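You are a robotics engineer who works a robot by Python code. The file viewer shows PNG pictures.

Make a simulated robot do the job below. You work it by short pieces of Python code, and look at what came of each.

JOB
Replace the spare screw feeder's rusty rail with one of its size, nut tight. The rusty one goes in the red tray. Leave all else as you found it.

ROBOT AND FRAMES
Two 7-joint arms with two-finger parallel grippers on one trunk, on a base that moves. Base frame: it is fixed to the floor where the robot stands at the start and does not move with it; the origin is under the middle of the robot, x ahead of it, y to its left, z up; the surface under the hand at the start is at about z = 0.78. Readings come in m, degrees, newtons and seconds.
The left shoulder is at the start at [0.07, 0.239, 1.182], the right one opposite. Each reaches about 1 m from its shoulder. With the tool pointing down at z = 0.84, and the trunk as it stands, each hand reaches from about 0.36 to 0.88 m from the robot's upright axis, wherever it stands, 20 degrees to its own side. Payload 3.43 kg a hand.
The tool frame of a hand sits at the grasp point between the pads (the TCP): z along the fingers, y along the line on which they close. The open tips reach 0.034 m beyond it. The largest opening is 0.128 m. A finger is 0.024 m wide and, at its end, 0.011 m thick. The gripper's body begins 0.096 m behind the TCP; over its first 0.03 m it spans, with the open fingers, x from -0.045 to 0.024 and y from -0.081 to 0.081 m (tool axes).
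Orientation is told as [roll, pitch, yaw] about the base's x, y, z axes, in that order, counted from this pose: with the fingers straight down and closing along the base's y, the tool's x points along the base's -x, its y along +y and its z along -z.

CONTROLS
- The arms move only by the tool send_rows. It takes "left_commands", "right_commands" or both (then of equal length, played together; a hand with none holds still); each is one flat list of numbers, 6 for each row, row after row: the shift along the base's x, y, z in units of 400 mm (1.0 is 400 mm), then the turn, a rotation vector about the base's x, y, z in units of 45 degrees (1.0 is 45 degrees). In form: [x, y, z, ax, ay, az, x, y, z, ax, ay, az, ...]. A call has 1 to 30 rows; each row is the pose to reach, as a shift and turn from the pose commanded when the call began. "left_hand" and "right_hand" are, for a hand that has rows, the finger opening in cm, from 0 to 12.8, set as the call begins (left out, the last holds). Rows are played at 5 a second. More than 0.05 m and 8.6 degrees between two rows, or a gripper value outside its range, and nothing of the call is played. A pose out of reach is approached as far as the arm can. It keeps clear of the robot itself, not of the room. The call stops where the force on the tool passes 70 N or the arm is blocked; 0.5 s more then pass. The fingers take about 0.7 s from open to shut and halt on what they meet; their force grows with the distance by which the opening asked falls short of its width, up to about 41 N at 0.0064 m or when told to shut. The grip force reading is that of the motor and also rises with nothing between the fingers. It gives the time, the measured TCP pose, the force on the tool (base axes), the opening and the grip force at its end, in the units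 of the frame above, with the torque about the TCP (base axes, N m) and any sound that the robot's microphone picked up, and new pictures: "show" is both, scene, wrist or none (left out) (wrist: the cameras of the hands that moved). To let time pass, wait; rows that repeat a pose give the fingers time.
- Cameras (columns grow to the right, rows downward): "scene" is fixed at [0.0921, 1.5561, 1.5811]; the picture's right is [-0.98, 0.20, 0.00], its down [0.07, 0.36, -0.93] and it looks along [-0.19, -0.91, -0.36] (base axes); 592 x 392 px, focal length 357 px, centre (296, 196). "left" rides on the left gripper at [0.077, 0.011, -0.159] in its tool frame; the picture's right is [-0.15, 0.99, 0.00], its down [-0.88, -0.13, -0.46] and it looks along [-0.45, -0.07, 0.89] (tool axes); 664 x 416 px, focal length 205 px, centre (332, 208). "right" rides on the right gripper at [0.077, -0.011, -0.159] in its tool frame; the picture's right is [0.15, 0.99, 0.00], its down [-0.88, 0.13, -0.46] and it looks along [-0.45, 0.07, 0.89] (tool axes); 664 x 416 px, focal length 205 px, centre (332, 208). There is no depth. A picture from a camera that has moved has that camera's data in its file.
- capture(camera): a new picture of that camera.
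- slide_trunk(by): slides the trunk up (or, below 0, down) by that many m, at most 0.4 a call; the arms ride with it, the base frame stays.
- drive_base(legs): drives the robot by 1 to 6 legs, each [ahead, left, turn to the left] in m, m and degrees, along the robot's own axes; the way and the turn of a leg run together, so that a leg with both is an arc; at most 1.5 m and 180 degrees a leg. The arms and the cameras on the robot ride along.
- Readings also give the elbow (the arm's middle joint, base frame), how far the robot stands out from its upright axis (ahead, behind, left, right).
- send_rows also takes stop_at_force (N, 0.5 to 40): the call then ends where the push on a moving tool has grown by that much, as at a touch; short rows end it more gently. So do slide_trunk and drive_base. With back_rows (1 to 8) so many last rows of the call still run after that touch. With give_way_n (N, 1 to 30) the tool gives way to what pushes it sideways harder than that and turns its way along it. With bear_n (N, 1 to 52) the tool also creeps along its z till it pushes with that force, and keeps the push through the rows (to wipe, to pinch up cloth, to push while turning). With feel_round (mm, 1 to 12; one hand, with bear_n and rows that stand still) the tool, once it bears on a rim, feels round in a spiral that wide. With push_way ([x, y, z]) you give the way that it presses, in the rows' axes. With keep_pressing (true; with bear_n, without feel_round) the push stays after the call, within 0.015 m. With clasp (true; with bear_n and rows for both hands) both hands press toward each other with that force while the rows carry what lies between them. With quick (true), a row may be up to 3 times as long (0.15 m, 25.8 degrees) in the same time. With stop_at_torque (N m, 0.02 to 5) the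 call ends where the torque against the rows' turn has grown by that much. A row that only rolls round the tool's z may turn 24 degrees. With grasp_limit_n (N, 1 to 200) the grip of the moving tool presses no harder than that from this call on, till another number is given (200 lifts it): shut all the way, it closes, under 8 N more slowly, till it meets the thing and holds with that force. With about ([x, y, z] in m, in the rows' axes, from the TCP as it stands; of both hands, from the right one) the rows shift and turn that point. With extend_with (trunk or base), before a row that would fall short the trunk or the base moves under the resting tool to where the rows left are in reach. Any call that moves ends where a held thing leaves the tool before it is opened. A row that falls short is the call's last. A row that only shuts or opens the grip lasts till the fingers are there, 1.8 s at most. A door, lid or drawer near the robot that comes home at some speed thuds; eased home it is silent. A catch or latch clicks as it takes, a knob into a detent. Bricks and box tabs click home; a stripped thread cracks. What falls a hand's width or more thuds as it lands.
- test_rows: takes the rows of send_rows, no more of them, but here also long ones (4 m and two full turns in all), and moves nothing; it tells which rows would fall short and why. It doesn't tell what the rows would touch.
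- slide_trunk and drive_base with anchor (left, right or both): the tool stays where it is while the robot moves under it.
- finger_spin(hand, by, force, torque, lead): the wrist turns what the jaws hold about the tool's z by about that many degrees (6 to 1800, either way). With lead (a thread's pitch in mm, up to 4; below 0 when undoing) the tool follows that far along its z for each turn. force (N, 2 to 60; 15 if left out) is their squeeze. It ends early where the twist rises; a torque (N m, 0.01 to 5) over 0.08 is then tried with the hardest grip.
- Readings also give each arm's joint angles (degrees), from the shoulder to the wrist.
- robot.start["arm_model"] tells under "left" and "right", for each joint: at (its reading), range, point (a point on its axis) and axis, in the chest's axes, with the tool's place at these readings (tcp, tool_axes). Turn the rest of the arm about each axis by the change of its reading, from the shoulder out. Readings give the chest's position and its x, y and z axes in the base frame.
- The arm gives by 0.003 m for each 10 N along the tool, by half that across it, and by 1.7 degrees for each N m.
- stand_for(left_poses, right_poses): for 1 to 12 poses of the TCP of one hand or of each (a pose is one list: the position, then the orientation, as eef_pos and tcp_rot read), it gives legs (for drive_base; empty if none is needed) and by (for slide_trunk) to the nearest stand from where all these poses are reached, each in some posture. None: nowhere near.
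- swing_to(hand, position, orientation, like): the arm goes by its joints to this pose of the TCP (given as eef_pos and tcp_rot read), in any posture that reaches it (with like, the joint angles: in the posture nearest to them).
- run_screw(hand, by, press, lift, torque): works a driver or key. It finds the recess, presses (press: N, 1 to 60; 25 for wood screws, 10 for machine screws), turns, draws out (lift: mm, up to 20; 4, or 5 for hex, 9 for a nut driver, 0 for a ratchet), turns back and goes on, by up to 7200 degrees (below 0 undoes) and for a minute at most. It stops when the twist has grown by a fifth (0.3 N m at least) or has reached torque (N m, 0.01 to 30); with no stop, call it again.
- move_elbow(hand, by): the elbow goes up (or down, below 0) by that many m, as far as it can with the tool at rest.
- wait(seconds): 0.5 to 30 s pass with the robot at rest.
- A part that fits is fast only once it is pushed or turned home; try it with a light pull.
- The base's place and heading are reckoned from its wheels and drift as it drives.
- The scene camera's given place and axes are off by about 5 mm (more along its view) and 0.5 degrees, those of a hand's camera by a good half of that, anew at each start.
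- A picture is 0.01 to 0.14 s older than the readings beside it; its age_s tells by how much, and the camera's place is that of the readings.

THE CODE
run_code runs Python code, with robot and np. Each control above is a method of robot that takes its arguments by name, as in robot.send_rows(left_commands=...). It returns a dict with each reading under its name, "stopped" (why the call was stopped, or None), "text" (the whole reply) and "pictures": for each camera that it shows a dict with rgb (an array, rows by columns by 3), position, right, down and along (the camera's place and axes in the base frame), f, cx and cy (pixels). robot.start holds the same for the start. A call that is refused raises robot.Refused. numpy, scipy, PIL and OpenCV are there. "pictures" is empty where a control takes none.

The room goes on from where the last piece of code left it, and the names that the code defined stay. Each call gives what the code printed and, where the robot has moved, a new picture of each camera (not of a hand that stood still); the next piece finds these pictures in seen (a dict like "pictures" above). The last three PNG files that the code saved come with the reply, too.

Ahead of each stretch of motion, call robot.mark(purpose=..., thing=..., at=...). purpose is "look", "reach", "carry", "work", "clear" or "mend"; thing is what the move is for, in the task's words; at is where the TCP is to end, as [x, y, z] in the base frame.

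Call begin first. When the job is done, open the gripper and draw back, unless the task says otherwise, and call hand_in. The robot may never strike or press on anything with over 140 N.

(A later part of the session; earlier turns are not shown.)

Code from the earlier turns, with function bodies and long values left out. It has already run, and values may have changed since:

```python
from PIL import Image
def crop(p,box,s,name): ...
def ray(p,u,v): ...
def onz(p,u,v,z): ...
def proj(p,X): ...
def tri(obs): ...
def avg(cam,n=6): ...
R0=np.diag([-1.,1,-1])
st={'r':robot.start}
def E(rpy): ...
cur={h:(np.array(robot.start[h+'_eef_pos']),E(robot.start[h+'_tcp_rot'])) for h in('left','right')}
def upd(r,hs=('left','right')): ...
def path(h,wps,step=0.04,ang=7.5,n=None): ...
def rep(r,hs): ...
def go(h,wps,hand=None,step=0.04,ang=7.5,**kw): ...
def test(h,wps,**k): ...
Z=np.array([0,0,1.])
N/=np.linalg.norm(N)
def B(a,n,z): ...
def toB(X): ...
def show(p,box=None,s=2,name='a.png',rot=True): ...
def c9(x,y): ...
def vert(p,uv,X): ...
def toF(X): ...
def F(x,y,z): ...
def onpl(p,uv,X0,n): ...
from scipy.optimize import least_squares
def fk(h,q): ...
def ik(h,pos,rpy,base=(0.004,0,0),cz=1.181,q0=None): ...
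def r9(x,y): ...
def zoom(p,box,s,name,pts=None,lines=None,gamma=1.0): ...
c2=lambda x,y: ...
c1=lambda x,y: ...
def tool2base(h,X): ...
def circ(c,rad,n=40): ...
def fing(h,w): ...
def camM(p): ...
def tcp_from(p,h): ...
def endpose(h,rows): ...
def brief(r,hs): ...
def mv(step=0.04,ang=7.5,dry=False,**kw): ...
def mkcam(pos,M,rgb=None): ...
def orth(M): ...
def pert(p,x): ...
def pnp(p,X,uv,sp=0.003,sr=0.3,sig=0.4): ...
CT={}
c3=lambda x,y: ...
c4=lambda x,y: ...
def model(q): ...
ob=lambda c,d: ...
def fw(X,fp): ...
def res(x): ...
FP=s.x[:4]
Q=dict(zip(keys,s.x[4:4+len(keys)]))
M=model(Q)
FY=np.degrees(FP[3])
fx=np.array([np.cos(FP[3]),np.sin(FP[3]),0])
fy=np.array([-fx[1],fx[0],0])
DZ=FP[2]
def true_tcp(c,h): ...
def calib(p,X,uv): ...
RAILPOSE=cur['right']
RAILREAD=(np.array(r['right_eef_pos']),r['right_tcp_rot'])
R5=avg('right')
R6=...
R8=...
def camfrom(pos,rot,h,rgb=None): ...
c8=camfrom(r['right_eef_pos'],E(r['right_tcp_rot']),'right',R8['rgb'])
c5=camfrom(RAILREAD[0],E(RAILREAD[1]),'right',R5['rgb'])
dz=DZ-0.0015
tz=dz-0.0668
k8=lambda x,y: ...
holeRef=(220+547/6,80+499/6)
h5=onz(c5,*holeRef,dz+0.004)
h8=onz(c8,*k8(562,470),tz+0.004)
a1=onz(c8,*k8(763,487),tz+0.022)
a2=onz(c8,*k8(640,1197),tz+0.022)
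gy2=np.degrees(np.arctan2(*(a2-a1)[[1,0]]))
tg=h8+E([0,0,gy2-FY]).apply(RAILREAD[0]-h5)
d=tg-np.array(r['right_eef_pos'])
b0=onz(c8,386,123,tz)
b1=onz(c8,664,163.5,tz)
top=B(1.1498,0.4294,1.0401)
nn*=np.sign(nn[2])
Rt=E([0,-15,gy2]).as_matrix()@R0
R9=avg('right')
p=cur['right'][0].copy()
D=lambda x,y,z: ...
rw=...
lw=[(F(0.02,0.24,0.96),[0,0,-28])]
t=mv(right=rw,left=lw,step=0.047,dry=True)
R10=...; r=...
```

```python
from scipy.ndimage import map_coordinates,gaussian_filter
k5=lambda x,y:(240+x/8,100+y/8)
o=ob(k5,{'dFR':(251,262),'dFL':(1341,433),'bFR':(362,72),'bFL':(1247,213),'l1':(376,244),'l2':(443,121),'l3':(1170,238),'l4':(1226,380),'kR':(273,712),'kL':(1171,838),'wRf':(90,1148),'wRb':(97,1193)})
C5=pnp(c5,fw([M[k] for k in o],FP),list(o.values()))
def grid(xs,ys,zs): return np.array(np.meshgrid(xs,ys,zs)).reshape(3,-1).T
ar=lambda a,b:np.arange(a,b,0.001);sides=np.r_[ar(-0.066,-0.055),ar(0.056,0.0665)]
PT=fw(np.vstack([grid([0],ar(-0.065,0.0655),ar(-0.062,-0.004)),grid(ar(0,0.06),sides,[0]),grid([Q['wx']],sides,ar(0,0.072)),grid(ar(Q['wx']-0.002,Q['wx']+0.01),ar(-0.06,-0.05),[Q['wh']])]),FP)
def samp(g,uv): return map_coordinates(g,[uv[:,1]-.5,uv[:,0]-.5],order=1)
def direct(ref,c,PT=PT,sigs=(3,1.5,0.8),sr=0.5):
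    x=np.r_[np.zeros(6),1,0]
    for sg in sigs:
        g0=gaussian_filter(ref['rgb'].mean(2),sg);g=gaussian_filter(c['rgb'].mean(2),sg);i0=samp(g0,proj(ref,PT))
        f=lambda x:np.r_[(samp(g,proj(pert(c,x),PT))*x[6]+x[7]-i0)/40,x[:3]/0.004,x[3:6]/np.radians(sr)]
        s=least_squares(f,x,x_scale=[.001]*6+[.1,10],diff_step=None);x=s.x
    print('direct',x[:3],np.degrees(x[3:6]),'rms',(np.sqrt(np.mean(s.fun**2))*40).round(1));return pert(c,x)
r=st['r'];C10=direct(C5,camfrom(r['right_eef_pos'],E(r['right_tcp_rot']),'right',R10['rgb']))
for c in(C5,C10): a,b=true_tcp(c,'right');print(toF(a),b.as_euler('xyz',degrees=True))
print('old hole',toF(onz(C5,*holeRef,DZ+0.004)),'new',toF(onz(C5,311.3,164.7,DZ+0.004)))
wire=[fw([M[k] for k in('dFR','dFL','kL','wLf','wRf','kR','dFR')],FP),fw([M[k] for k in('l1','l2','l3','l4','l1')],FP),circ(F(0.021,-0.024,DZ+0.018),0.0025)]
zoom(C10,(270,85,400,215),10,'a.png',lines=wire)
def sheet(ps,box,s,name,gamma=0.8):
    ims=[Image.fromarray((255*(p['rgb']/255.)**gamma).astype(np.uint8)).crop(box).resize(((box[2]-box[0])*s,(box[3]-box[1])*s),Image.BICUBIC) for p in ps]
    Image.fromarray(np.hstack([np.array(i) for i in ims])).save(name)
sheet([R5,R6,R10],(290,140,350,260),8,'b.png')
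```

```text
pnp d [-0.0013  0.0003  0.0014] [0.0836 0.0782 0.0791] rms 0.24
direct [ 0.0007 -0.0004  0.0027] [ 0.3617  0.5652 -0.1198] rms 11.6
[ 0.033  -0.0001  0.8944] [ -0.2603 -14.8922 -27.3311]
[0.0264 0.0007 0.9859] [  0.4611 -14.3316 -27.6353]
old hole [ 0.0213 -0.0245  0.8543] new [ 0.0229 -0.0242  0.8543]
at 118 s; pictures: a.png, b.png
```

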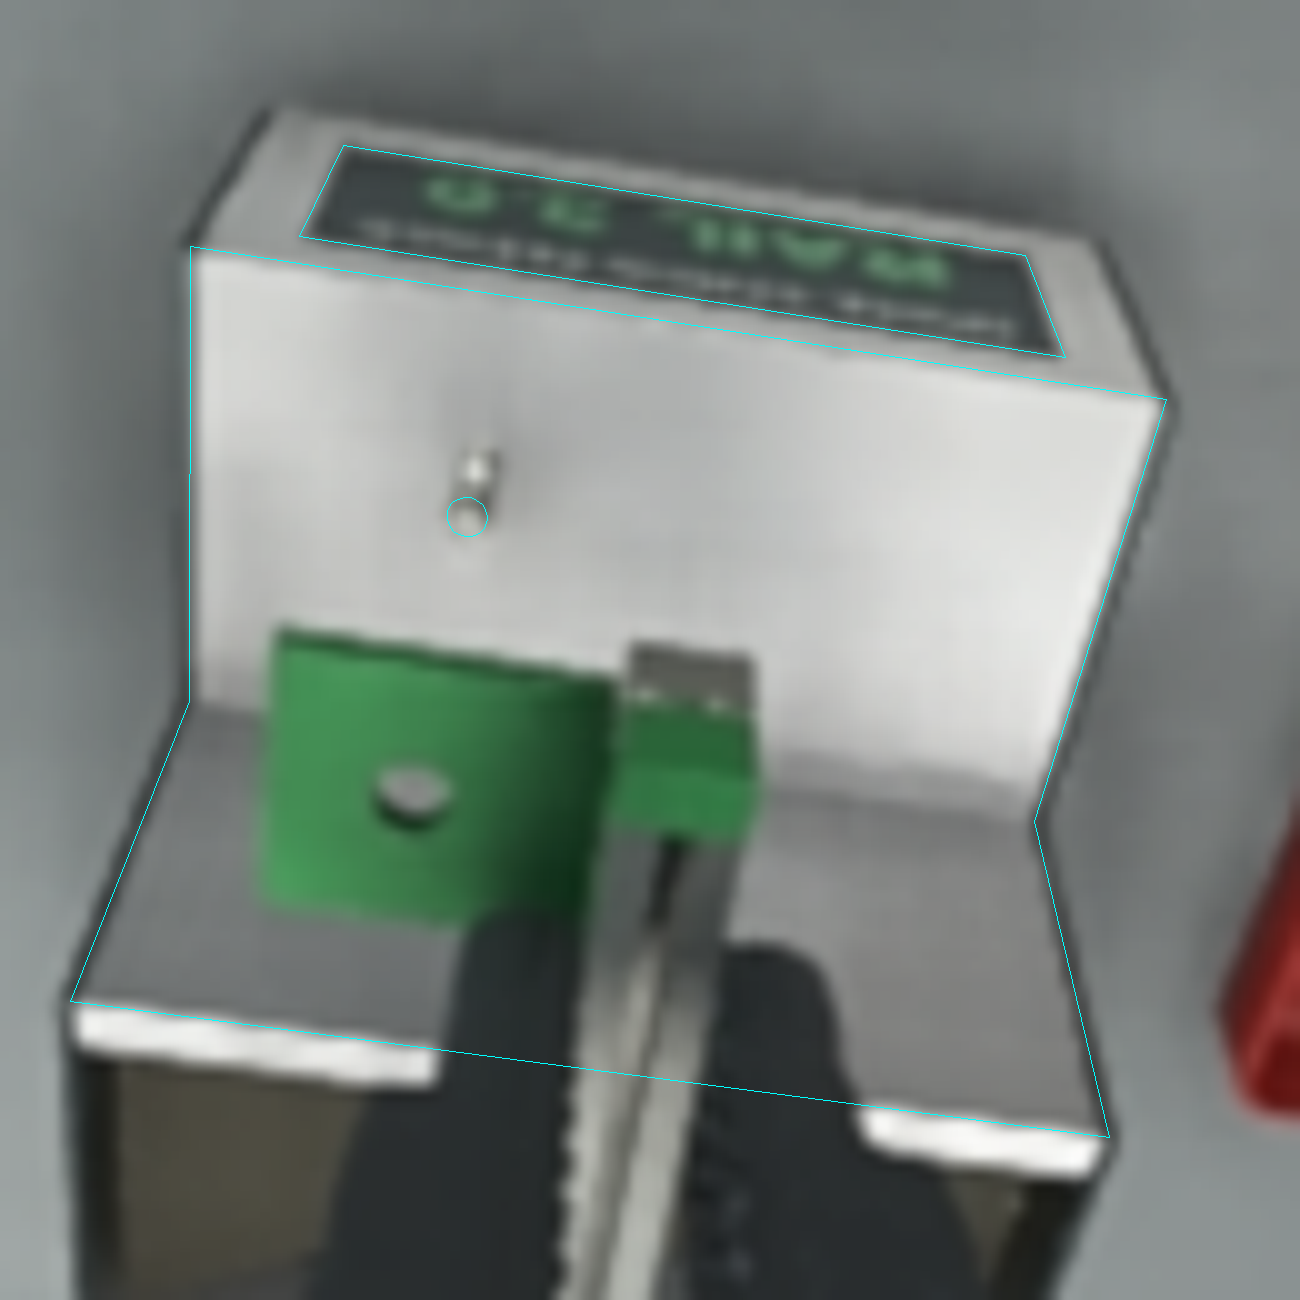

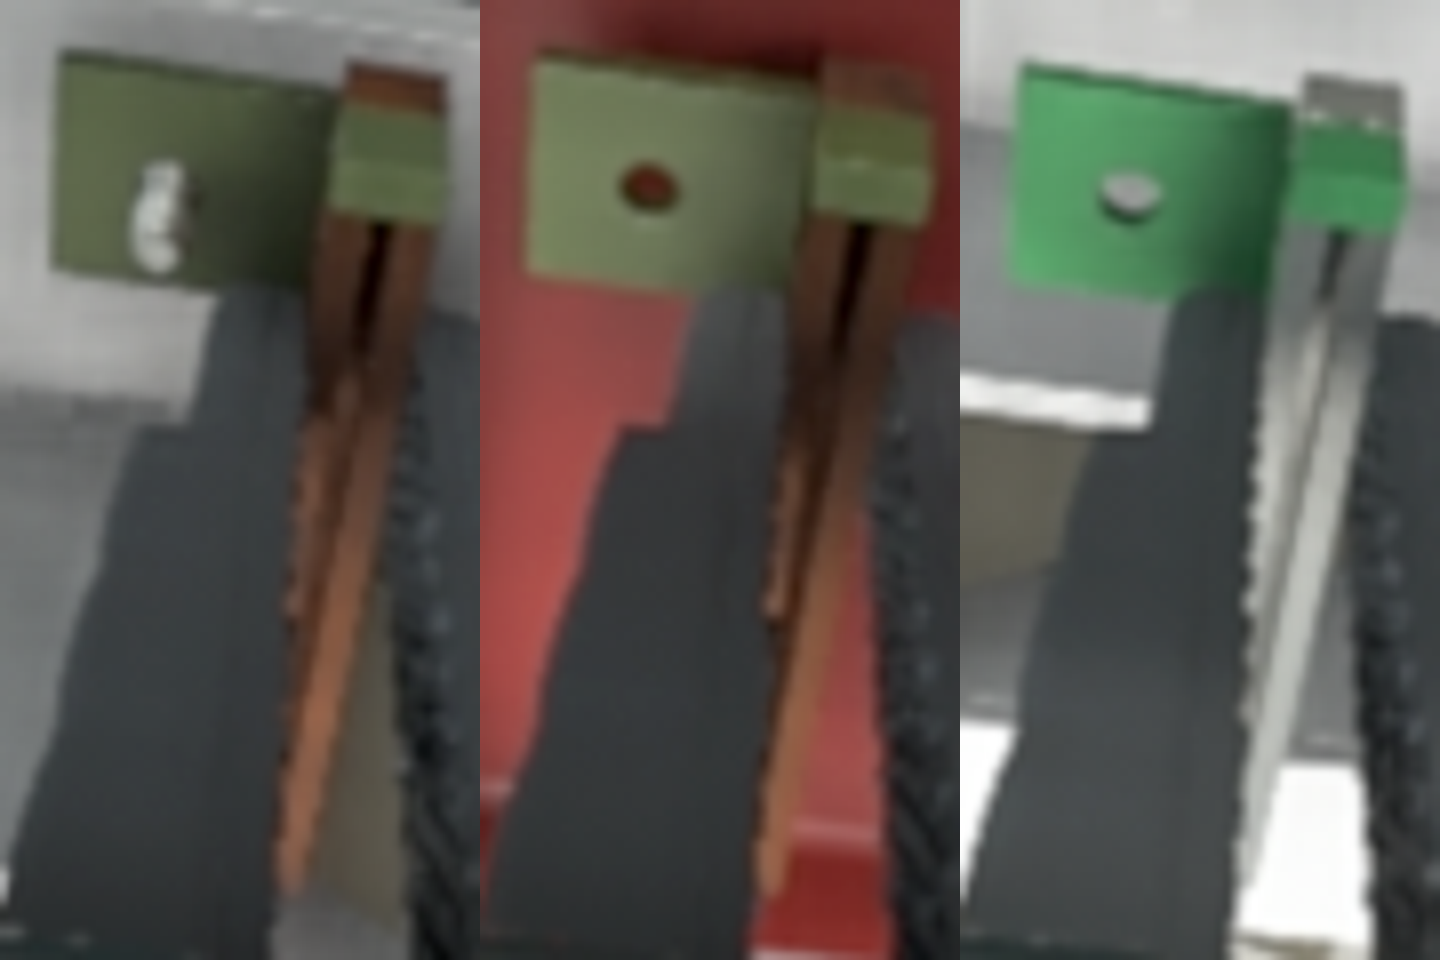

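```python
Hc=camM(C5).T@(onz(C5,311.3,164.6,DZ+0.0047)-C5['position'])
STUD=F(0.0212,-0.0243,DZ+0.018)
hole=lambda c:c['position']+camM(c)@Hc
d=STUD+[0,0,0.010]-hole(C10);print(toF(hole(C10)),d)
p=cur['right'][0].copy()
r=mv(right=[(p+d*[0.6,0.6,0.7],None,0.025),(p+d,None,0.008)])
R11=avg('right');C11=direct(C5,camfrom(r['right_eef_pos'],E(r['right_tcp_rot']),'right',R11['rgb']))
print('hole',toF(hole(C11)),true_tcp(C11,'right')[1].as_euler('xyz',degrees=True))
zoom(C11,(265,95,415,245),8,'a.png',lines=wire)
L7=avg('left');zoom(L7,(100,160,230,260),10,'b.png')
```

```text
[ 0.0154 -0.0229  0.9463] [ 0.0045 -0.004  -0.068 ]
time_s: 120.5
right_eef_pos: [0.6746, 0.0168, 0.9197]
right_tcp_rot: [0.4, -15.0, -27.5]
right_ft_force: [0.0, -0.2, -2.3]
right_ft_torque: [0.05, 0.08, 0.02]
right_width: 0.0116
right_grasp_force: 41.0
right_joint angles: [90.7, 8.6, -96.1, 99.9, -103.3, 91.9, -56.4]
right_elbow: [0.6129, -0.2962, 1.1859]
right joints allow a turn about the tool's z of: [240.0, -110.0]
robot x, y, heading: [0.1005, -0.0614, 4.2]
cmd right [0.6742 0.0164 0.9204] [  0.  -15.  -27.4]
direct [-0.0015 -0.0002  0.001 ] [ 0.2301  0.2849 -0.0453] rms 7.0
hole [ 0.0186 -0.0237  0.8804] [  0.4749 -14.641  -27.5645]
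at 120 s; pictures: scene, right, a.png, b.png
```

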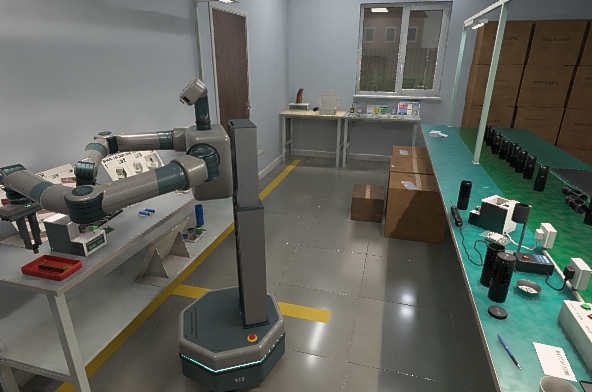

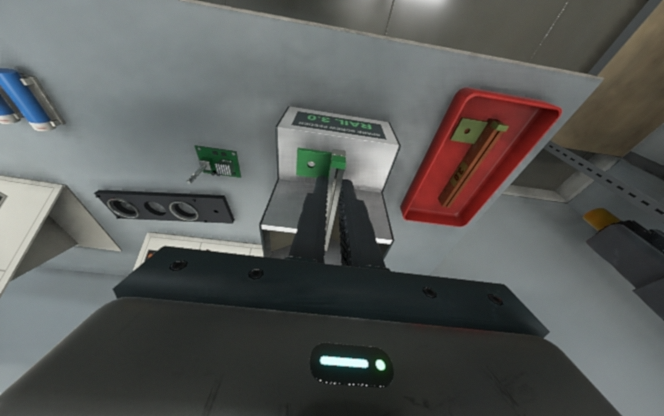

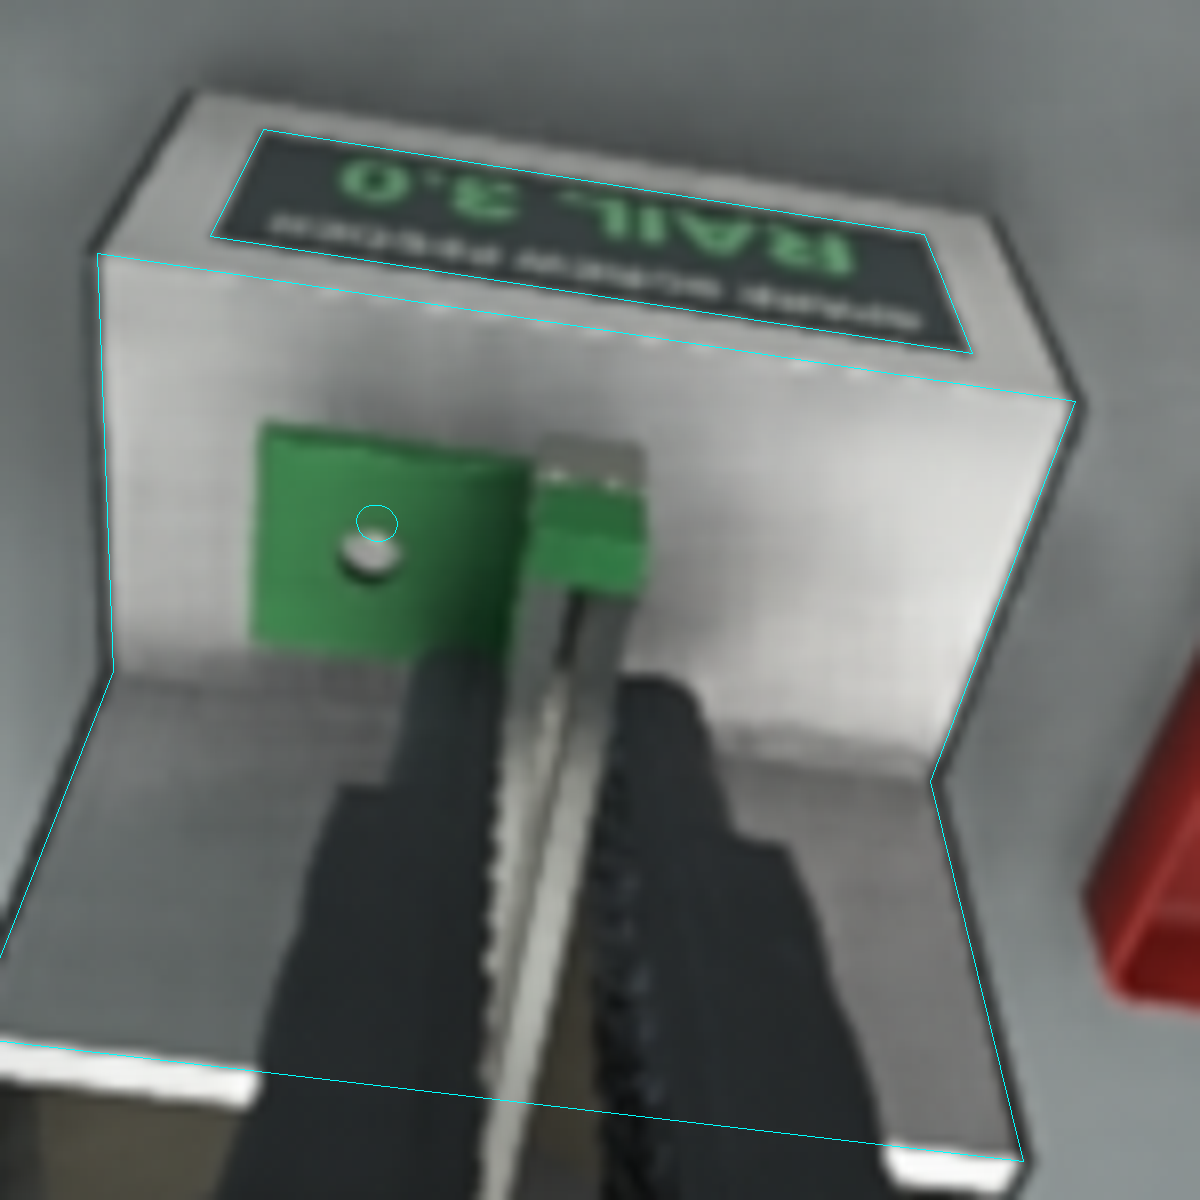

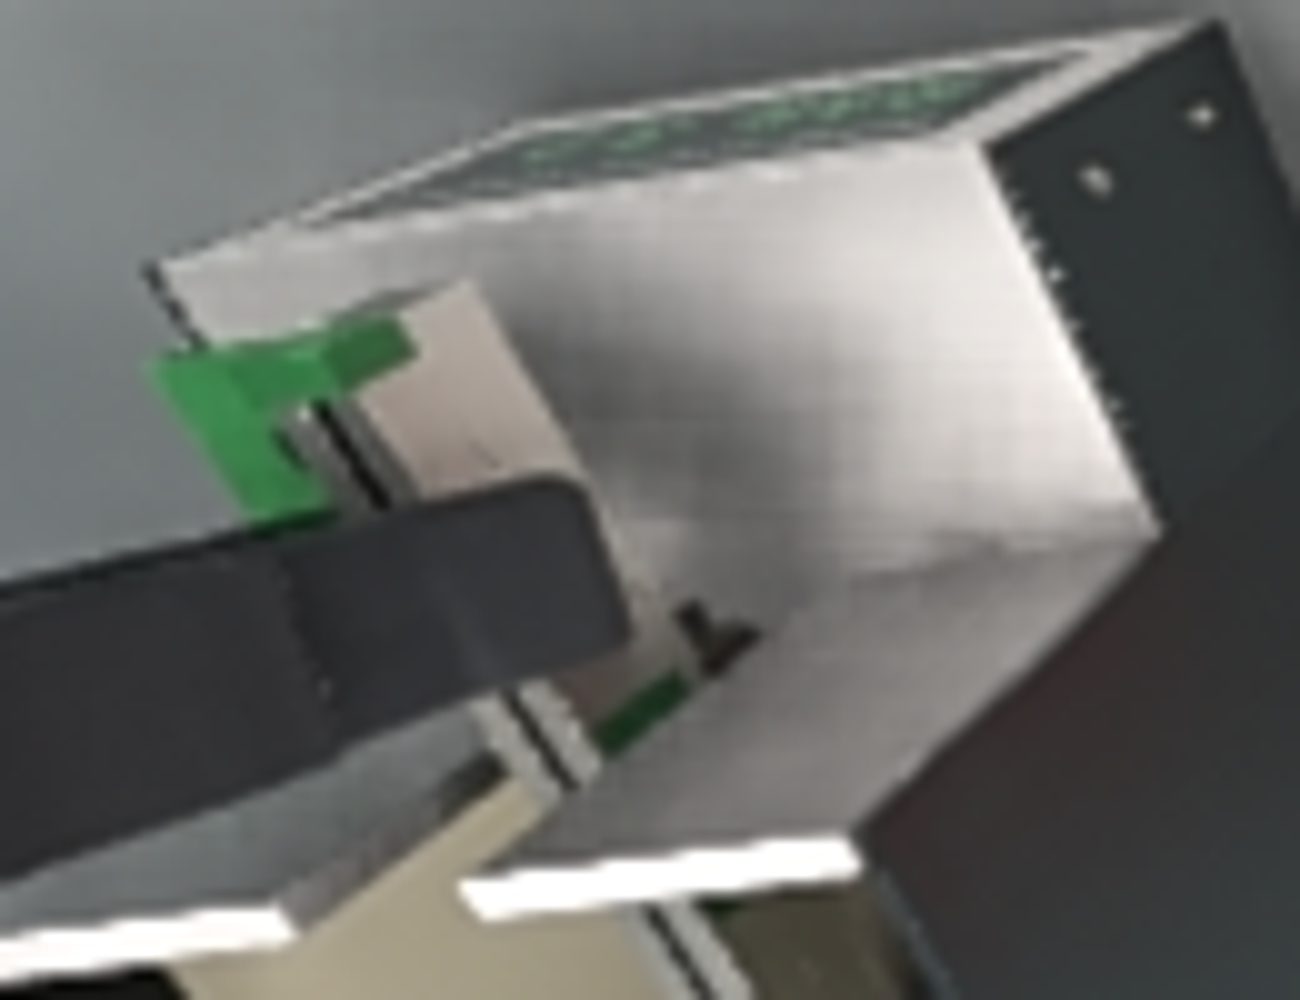

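```python
def meas():
    r=st['r'];im=avg('right',4);c=direct(C5,camfrom(r['right_eef_pos'],E(r['right_tcp_rot']),'right',im['rgb']))
    print('hole',toF(hole(c)),true_tcp(c,'right')[1].as_euler('xyz',degrees=True));zoom(c,(285,135,355,195),16,'a.png',lines=wire[2:]);return c
d=STUD+[0,0,0.0072]-hole(C11)
p=cur['right'][0].copy()
r=mv(right=[(p+d,None,0.003)])
C12=meas()
```

```text
time_s: 121.1
right_eef_pos: [0.6745, 0.0144, 0.9164]
right_tcp_rot: [0.4, -15.0, -27.5]
right_ft_force: [-1.6, 0.8, -1.5]
right_ft_torque: [0.07, 0.1, -0.01]
right_width: 0.0116
right_grasp_force: 41.3
right_joint angles: [90.5, 8.7, -96.3, 99.8, -103.6, 91.6, -56.6]
right_elbow: [0.614, -0.2934, 1.1835]
right joints allow a turn about the tool's z of: [240.0, -110.0]
robot x, y, heading: [0.1005, -0.0614, 4.2]
cmd right [0.6763 0.0147 0.9155] [  0.  -15.  -27.4]
direct [-0.0005  0.0005  0.0021] [ 0.2548  0.2294 -0.017 ] rms 7.1
hole [ 0.0204 -0.0246  0.8782] [  0.5241 -14.6788 -27.5488]
at 121 s; pictures: scene, a.png
```

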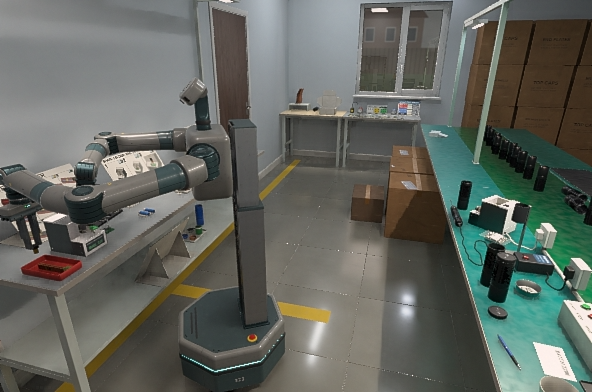

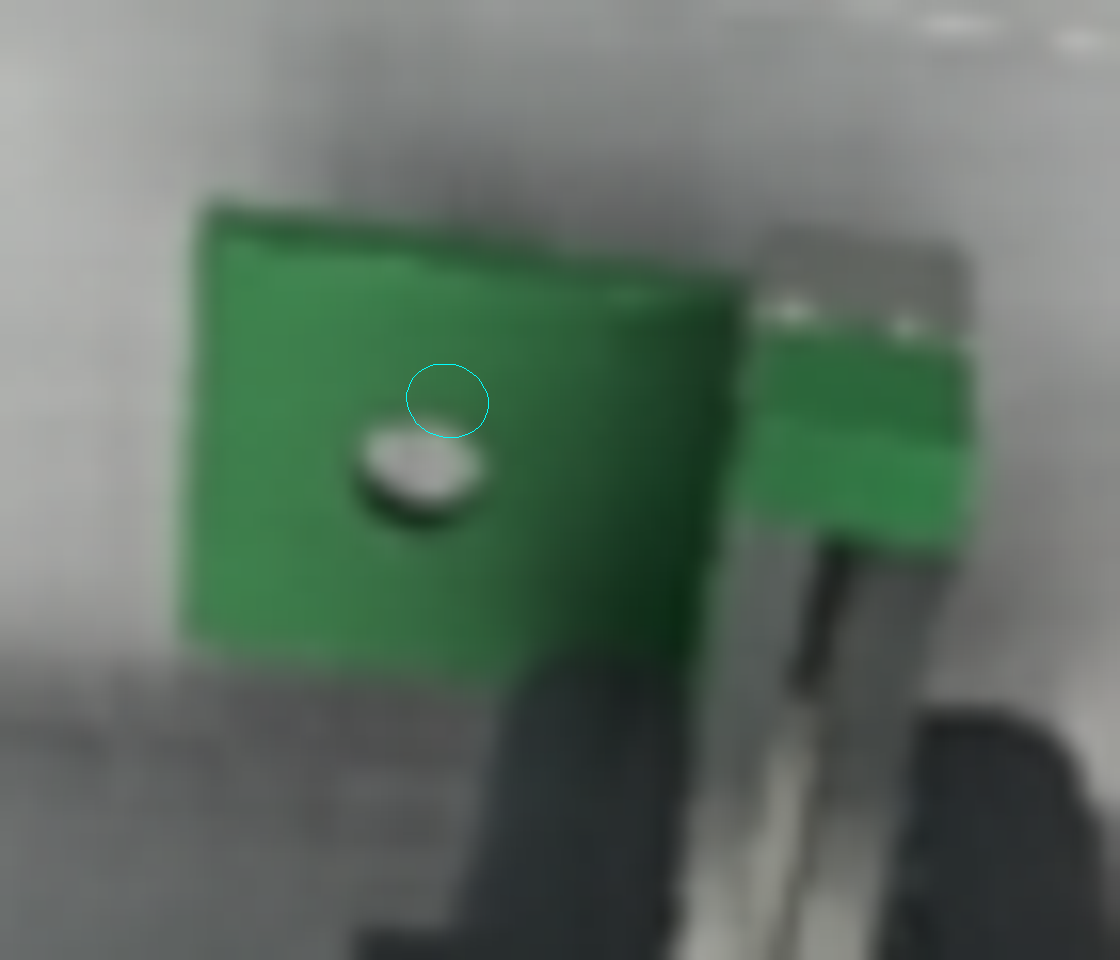

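```python
p=cur['right'][0].copy();e=0.0006*fx+0.0002*fy
r=mv(right=[(p+e-0.003*Z,None,0.004),(p+e-0.028*Z,None,0.0025)],stop_at_force=4)
C13=meas()
L7=avg('left');zoom(L7,(100,160,230,260),10,'b.png')
```

```text
time_s: 122.2
right_eef_pos: [0.675, 0.0162, 0.9138]
right_tcp_rot: [0.5, -14.8, -27.3]
right_ft_force: [-1.3, 2.0, -2.1]
right_ft_torque: [0.09, 0.13, 0.14]
right_width: 0.0116
right_grasp_force: 41.2
right_joint angles: [90.3, 8.9, -96.3, 99.9, -103.8, 91.3, -56.8]
right_elbow: [0.6126, -0.2963, 1.1807]
right joints allow a turn about the tool's z of: [240.0, -110.0]
robot x, y, heading: [0.1005, -0.0613, 4.2]
stopped in row 3 (right hand): the force on the tool changed by as much as was asked; the commanded pose now lies on the row's line, as far along as the tool got
cmd right [0.675  0.0162 0.9138] [  0.5 -14.8 -27.3]
direct [-0.0006 -0.0012  0.0016] [ 0.286   0.2046 -0.0798] rms 6.9
hole [ 0.0206 -0.0244  0.8751] [  0.6654 -14.4868 -27.4216]
at 122 s; pictures: scene, a.png, b.png
```

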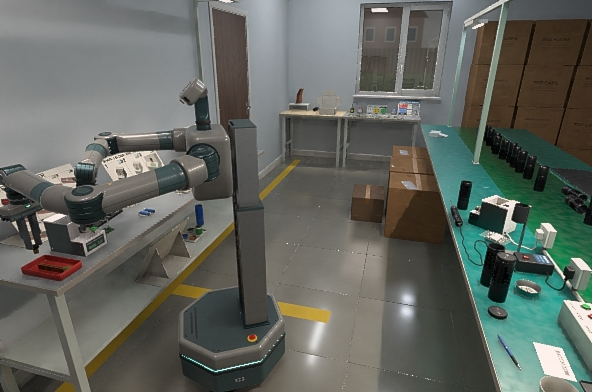

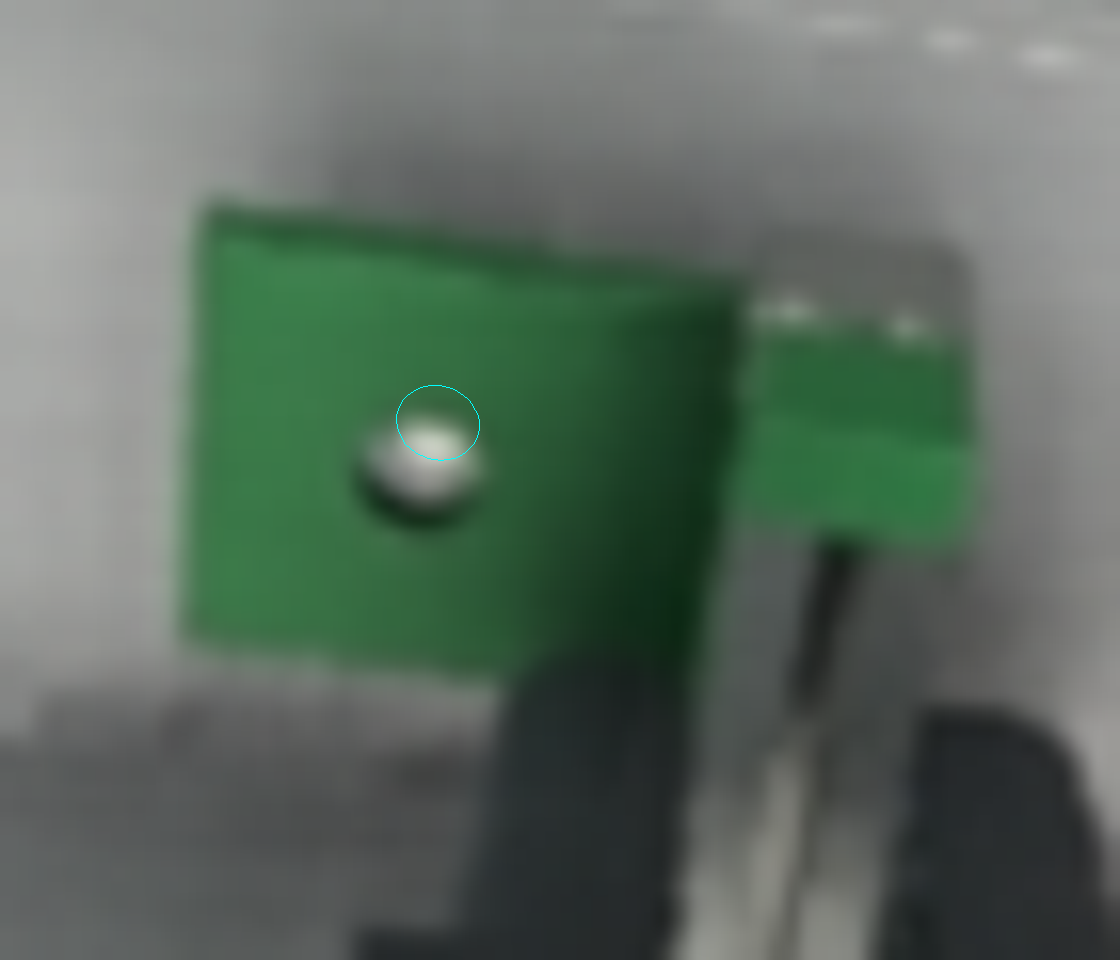

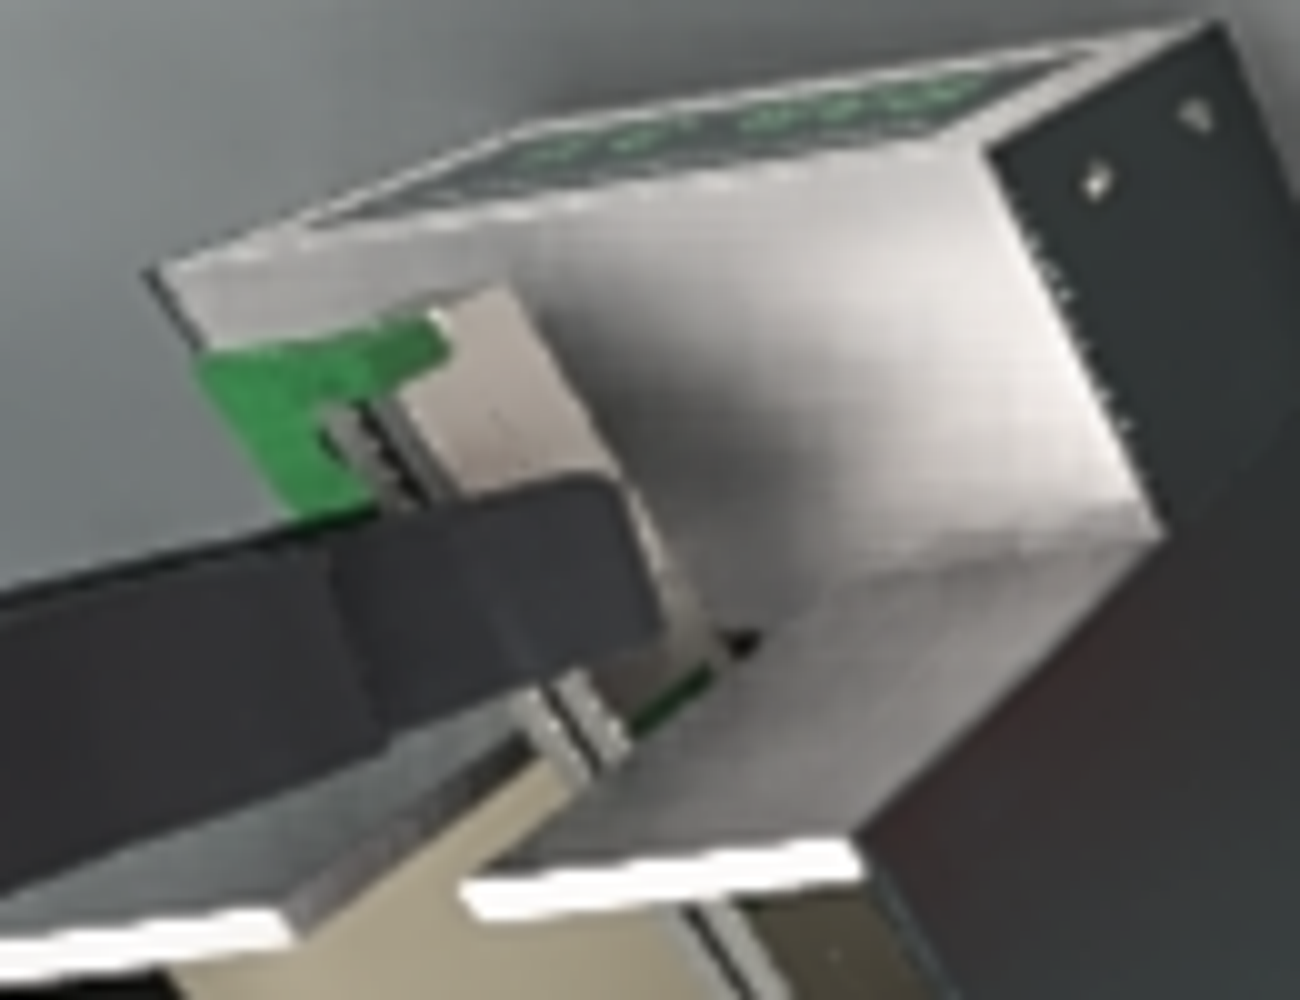

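```python
p=cur['right'][0].copy();e=-0.0008*fx
r=mv(right=[(p+e-0.001*Z,None,0.004),(p+e-0.025*Z,None,0.0025)],stop_at_force=5)
C14=meas()
L7=avg('left');zoom(L7,(100,160,230,260),10,'b.png')
```

```text
time_s: 123.7
right_eef_pos: [0.6762, 0.0163, 0.9069]
right_tcp_rot: [0.3, -15.0, -27.5]
right_ft_force: [0.8, 1.2, -2.0]
right_ft_torque: [0.1, 0.0, 0.07]
right_width: 0.0116
right_grasp_force: 41.0
right_joint angles: [89.9, 8.6, -96.7, 99.6, -104.3, 91.2, -56.5]
right_elbow: [0.6127, -0.2955, 1.1758]
right joints allow a turn about the tool's z of: [240.0, -110.0]
robot x, y, heading: [0.1005, -0.0614, 4.2]
stopped in row 5 (right hand): the force on the tool changed by as much as was asked; the commanded pose now lies on the row's line, as far along as the tool got
cmd right [0.6762 0.0163 0.9069] [  0.3 -15.  -27.5]
direct [-0.0018 -0.0012  0.0032] [0.3497 0.2361 0.0118] rms 6.7
hole [ 0.0204 -0.024   0.8697] [  0.508  -14.6291 -27.5414]
at 124 s; pictures: scene, right, a.png, b.png
```

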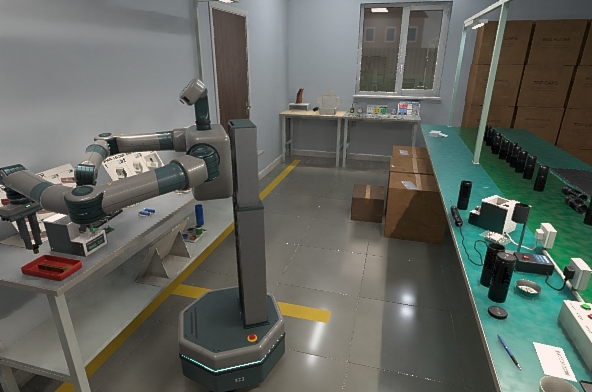

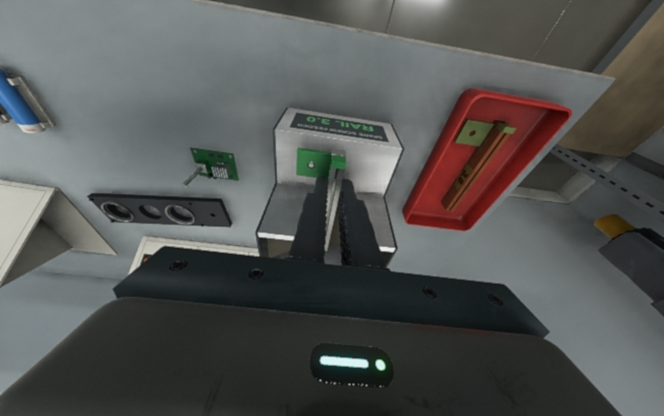

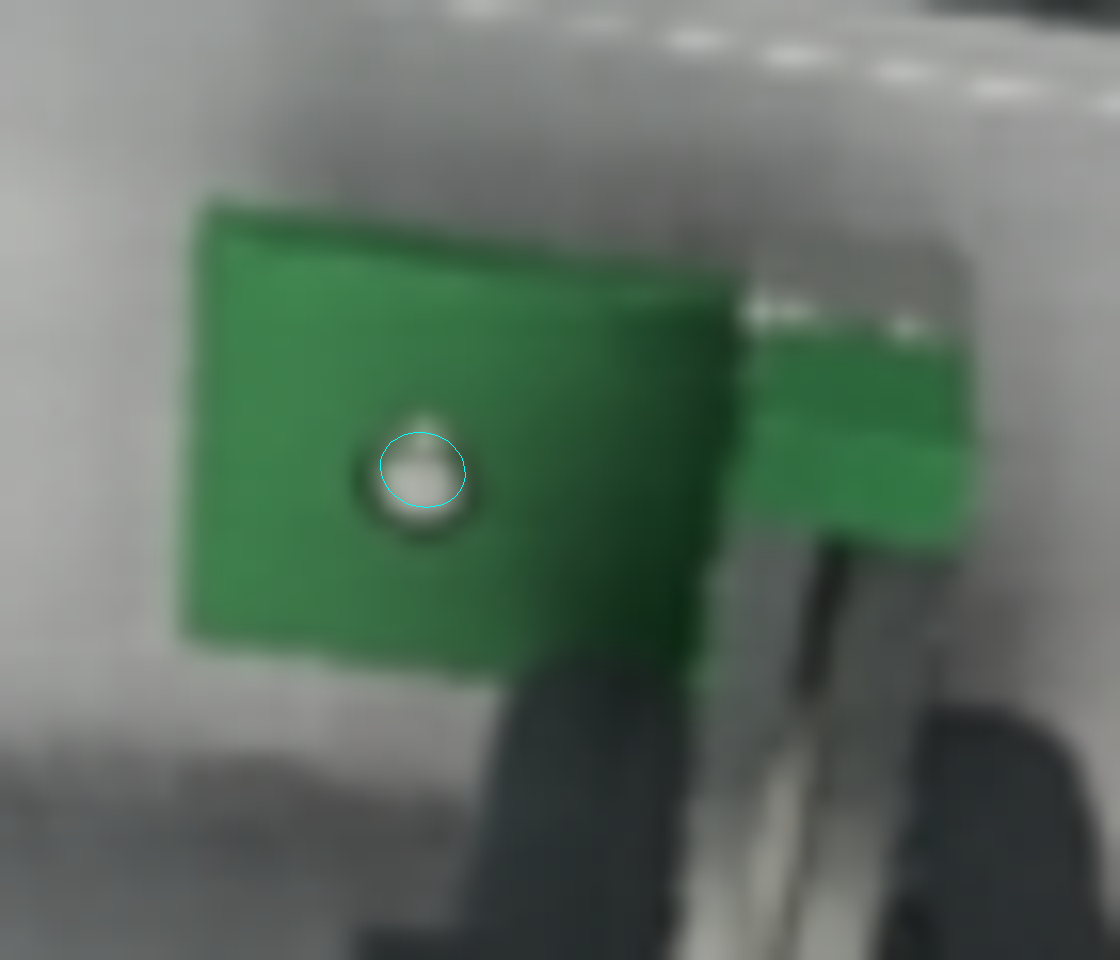

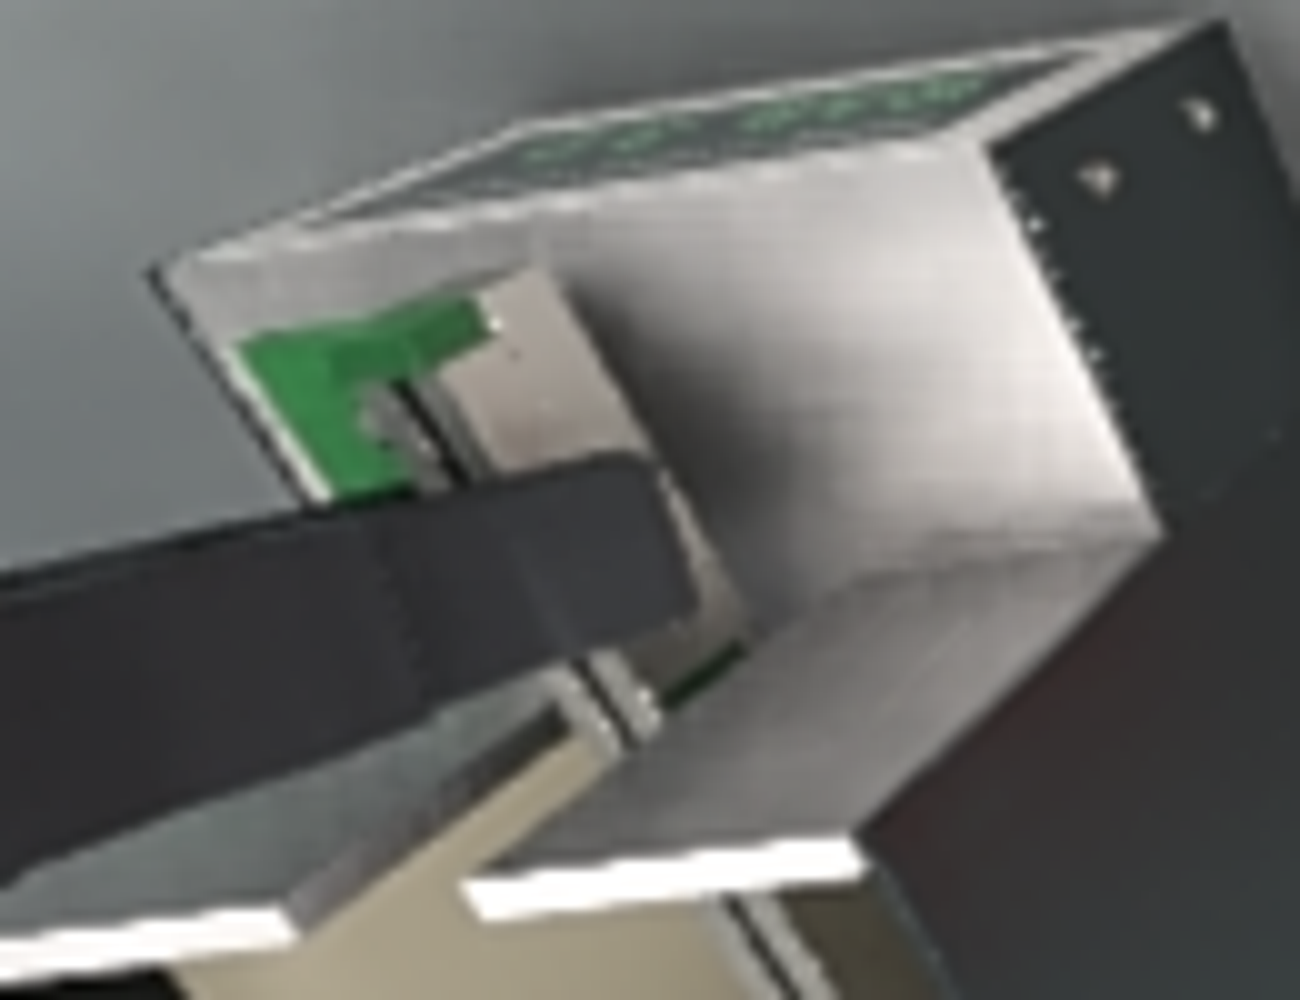

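```python
p=cur['right'][0].copy();e=0.0002*fy
r=mv(right=[(p+e-0.002*Z,None,0.004),(p+e-0.020*Z,None,0.002)],stop_at_force=9)
C15=meas()
L7=avg('left');zoom(L7,(100,160,230,260),10,'b.png')
```

```text
time_s: 126.5
right_eef_pos: [0.6753, 0.016, 0.8951]
right_tcp_rot: [0.4, -15.2, -27.6]
right_ft_force: [-3.0, 3.0, -1.1]
right_ft_torque: [0.07, -0.08, -0.06]
right_width: 0.0116
right_grasp_force: 41.3
right_joint angles: [88.9, 8.4, -97.5, 99.4, -105.5, 90.6, -56.3]
right_elbow: [0.6171, -0.293, 1.1729]
right joints allow a turn about the tool's z of: [240.0, -110.0]
robot x, y, heading: [0.1005, -0.0614, 4.2]
stopped in row 11 (right hand): the force on the tool changed by as much as was asked; the commanded pose now lies on the row's line, as far along as the tool got
cmd right [0.6753 0.016  0.8951] [  0.4 -15.2 -27.6]
direct [-0.0014 -0.0003  0.0027] [0.1784 0.1832 0.0492] rms 6.1
hole [ 0.0202 -0.024   0.8576] [  0.4759 -14.955  -27.5705]
at 126 s; pictures: scene, right, a.png, b.png
```

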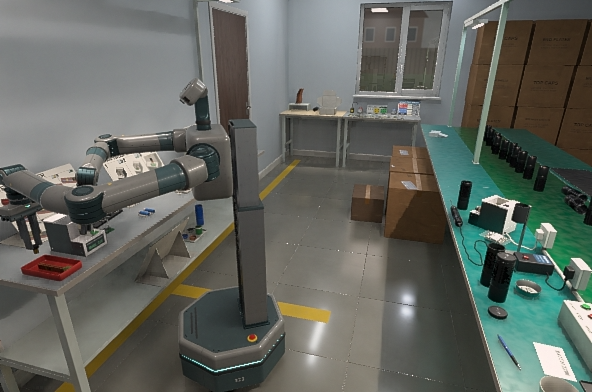

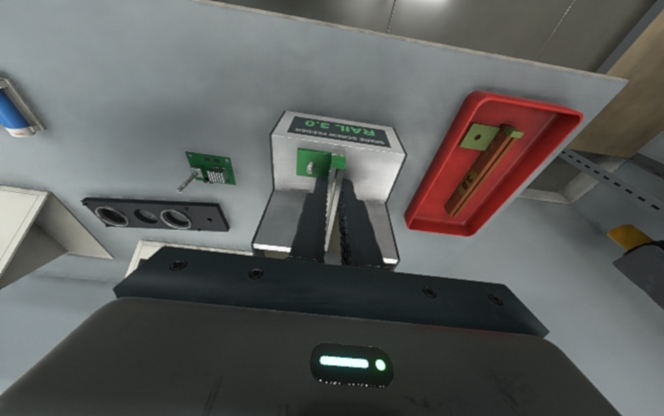

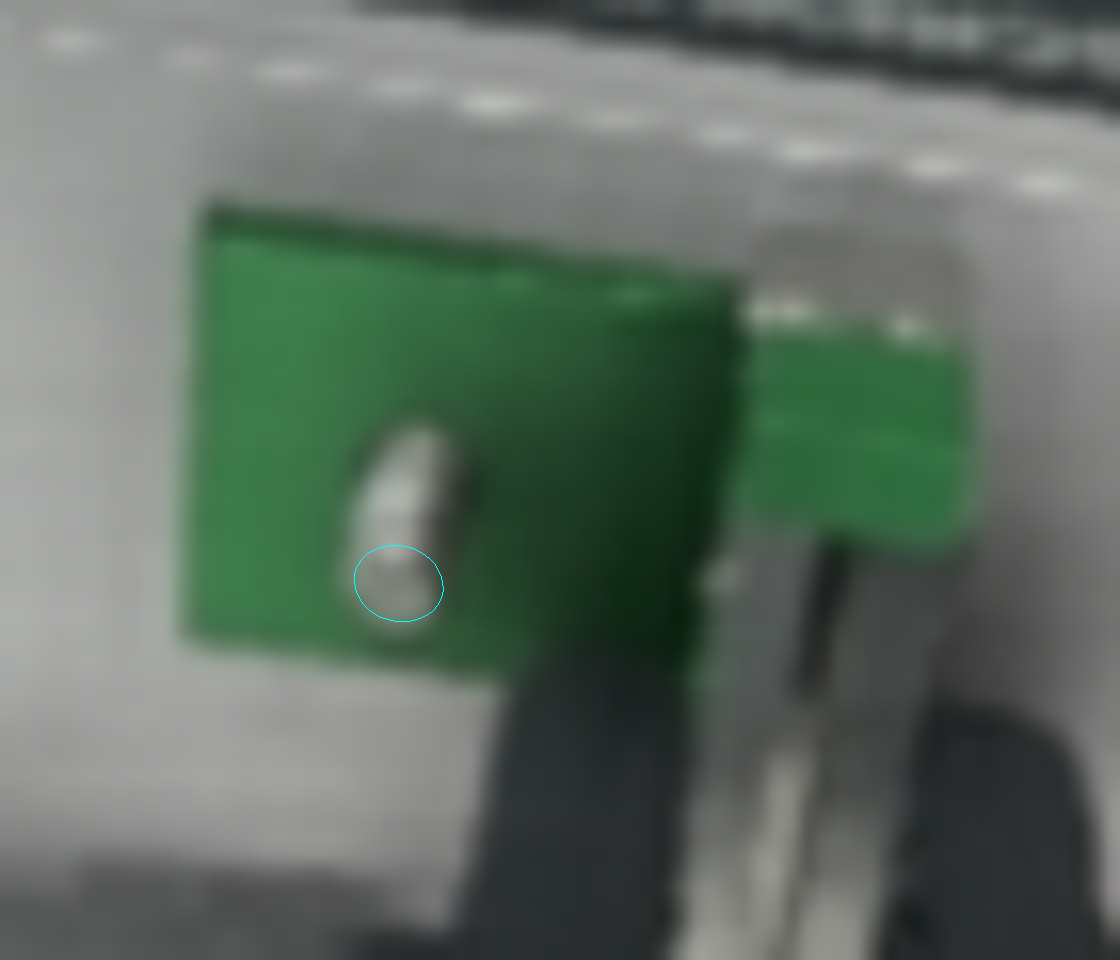

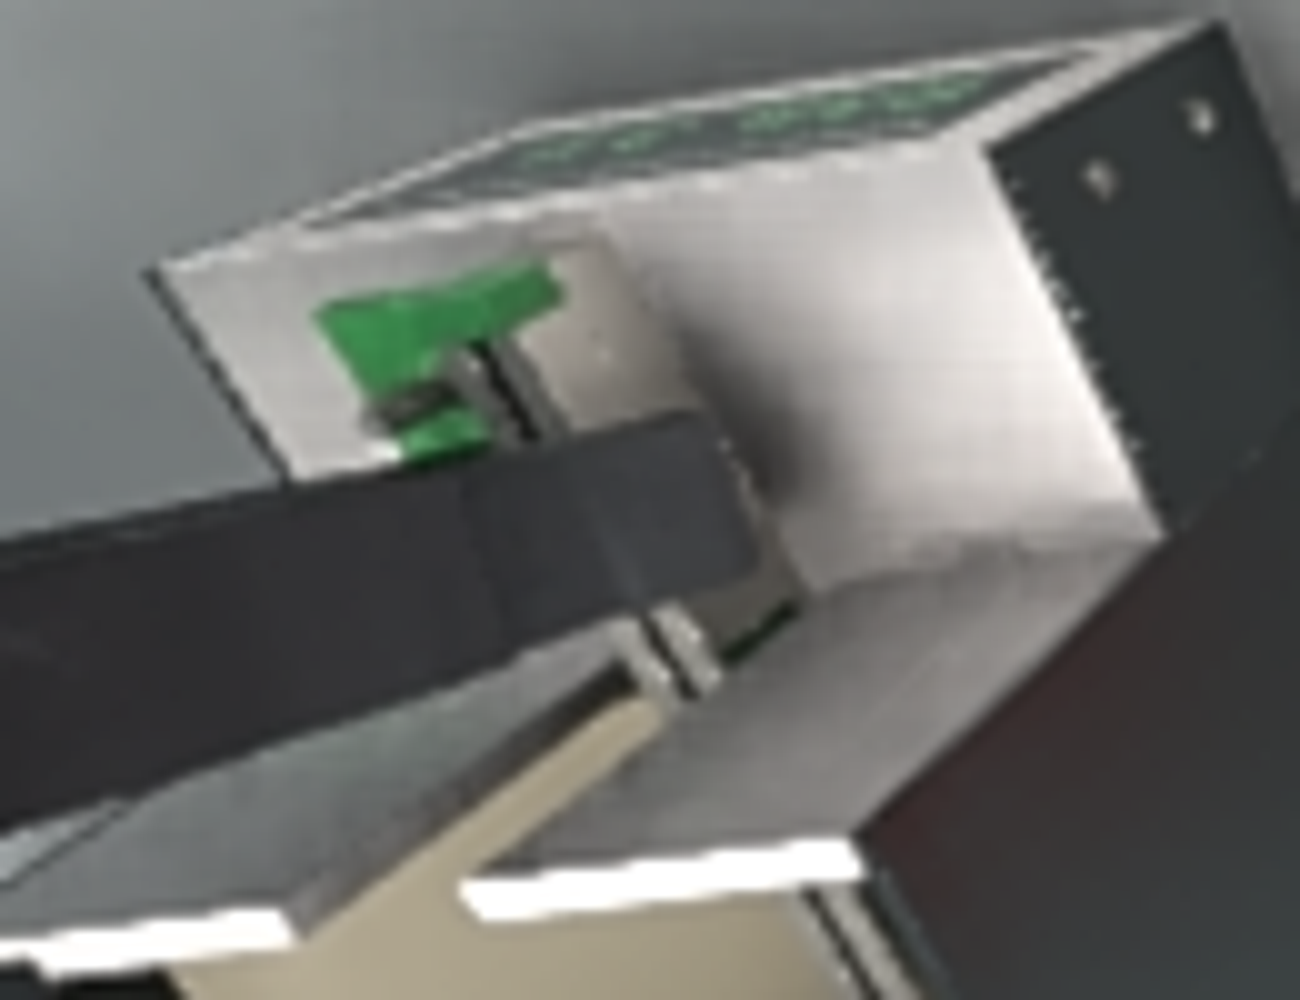

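```python
p=cur['right'][0].copy();e=-0.0006*fx+0.0002*fy
r=mv(right=[(p+e-0.001*Z,None,0.004),(p+e-0.0055*Z,None,0.0012)],stop_at_force=15)
C15=meas()
sheet([R5,C15],(265,100,415,260),5,'b.png')
```

```text
time_s: 127.7
right_eef_pos: [0.6752, 0.0158, 0.8951]
right_tcp_rot: [0.7, -15.2, -27.6]
right_ft_force: [-0.8, 1.8, 9.8]
right_ft_torque: [0.06, 0.05, 0.0]
right_width: 0.0116
right_grasp_force: 41.2
right_joint angles: [88.8, 8.6, -97.5, 99.5, -105.7, 90.4, -56.2]
right_elbow: [0.6156, -0.2954, 1.1702]
right joints allow a turn about the tool's z of: [240.0, -110.0]
robot x, y, heading: [0.1005, -0.0614, 4.2]
cmd right [0.6749 0.0165 0.8896] [  0.4 -15.2 -27.6]
direct [-0.0014 -0.0002  0.0026] [ 0.2002  0.1712 -0.034 ] rms 5.9
hole [ 0.0202 -0.024   0.8574] [  0.8015 -14.9555 -27.6604]
at 128 s; pictures: scene, a.png, b.png
```

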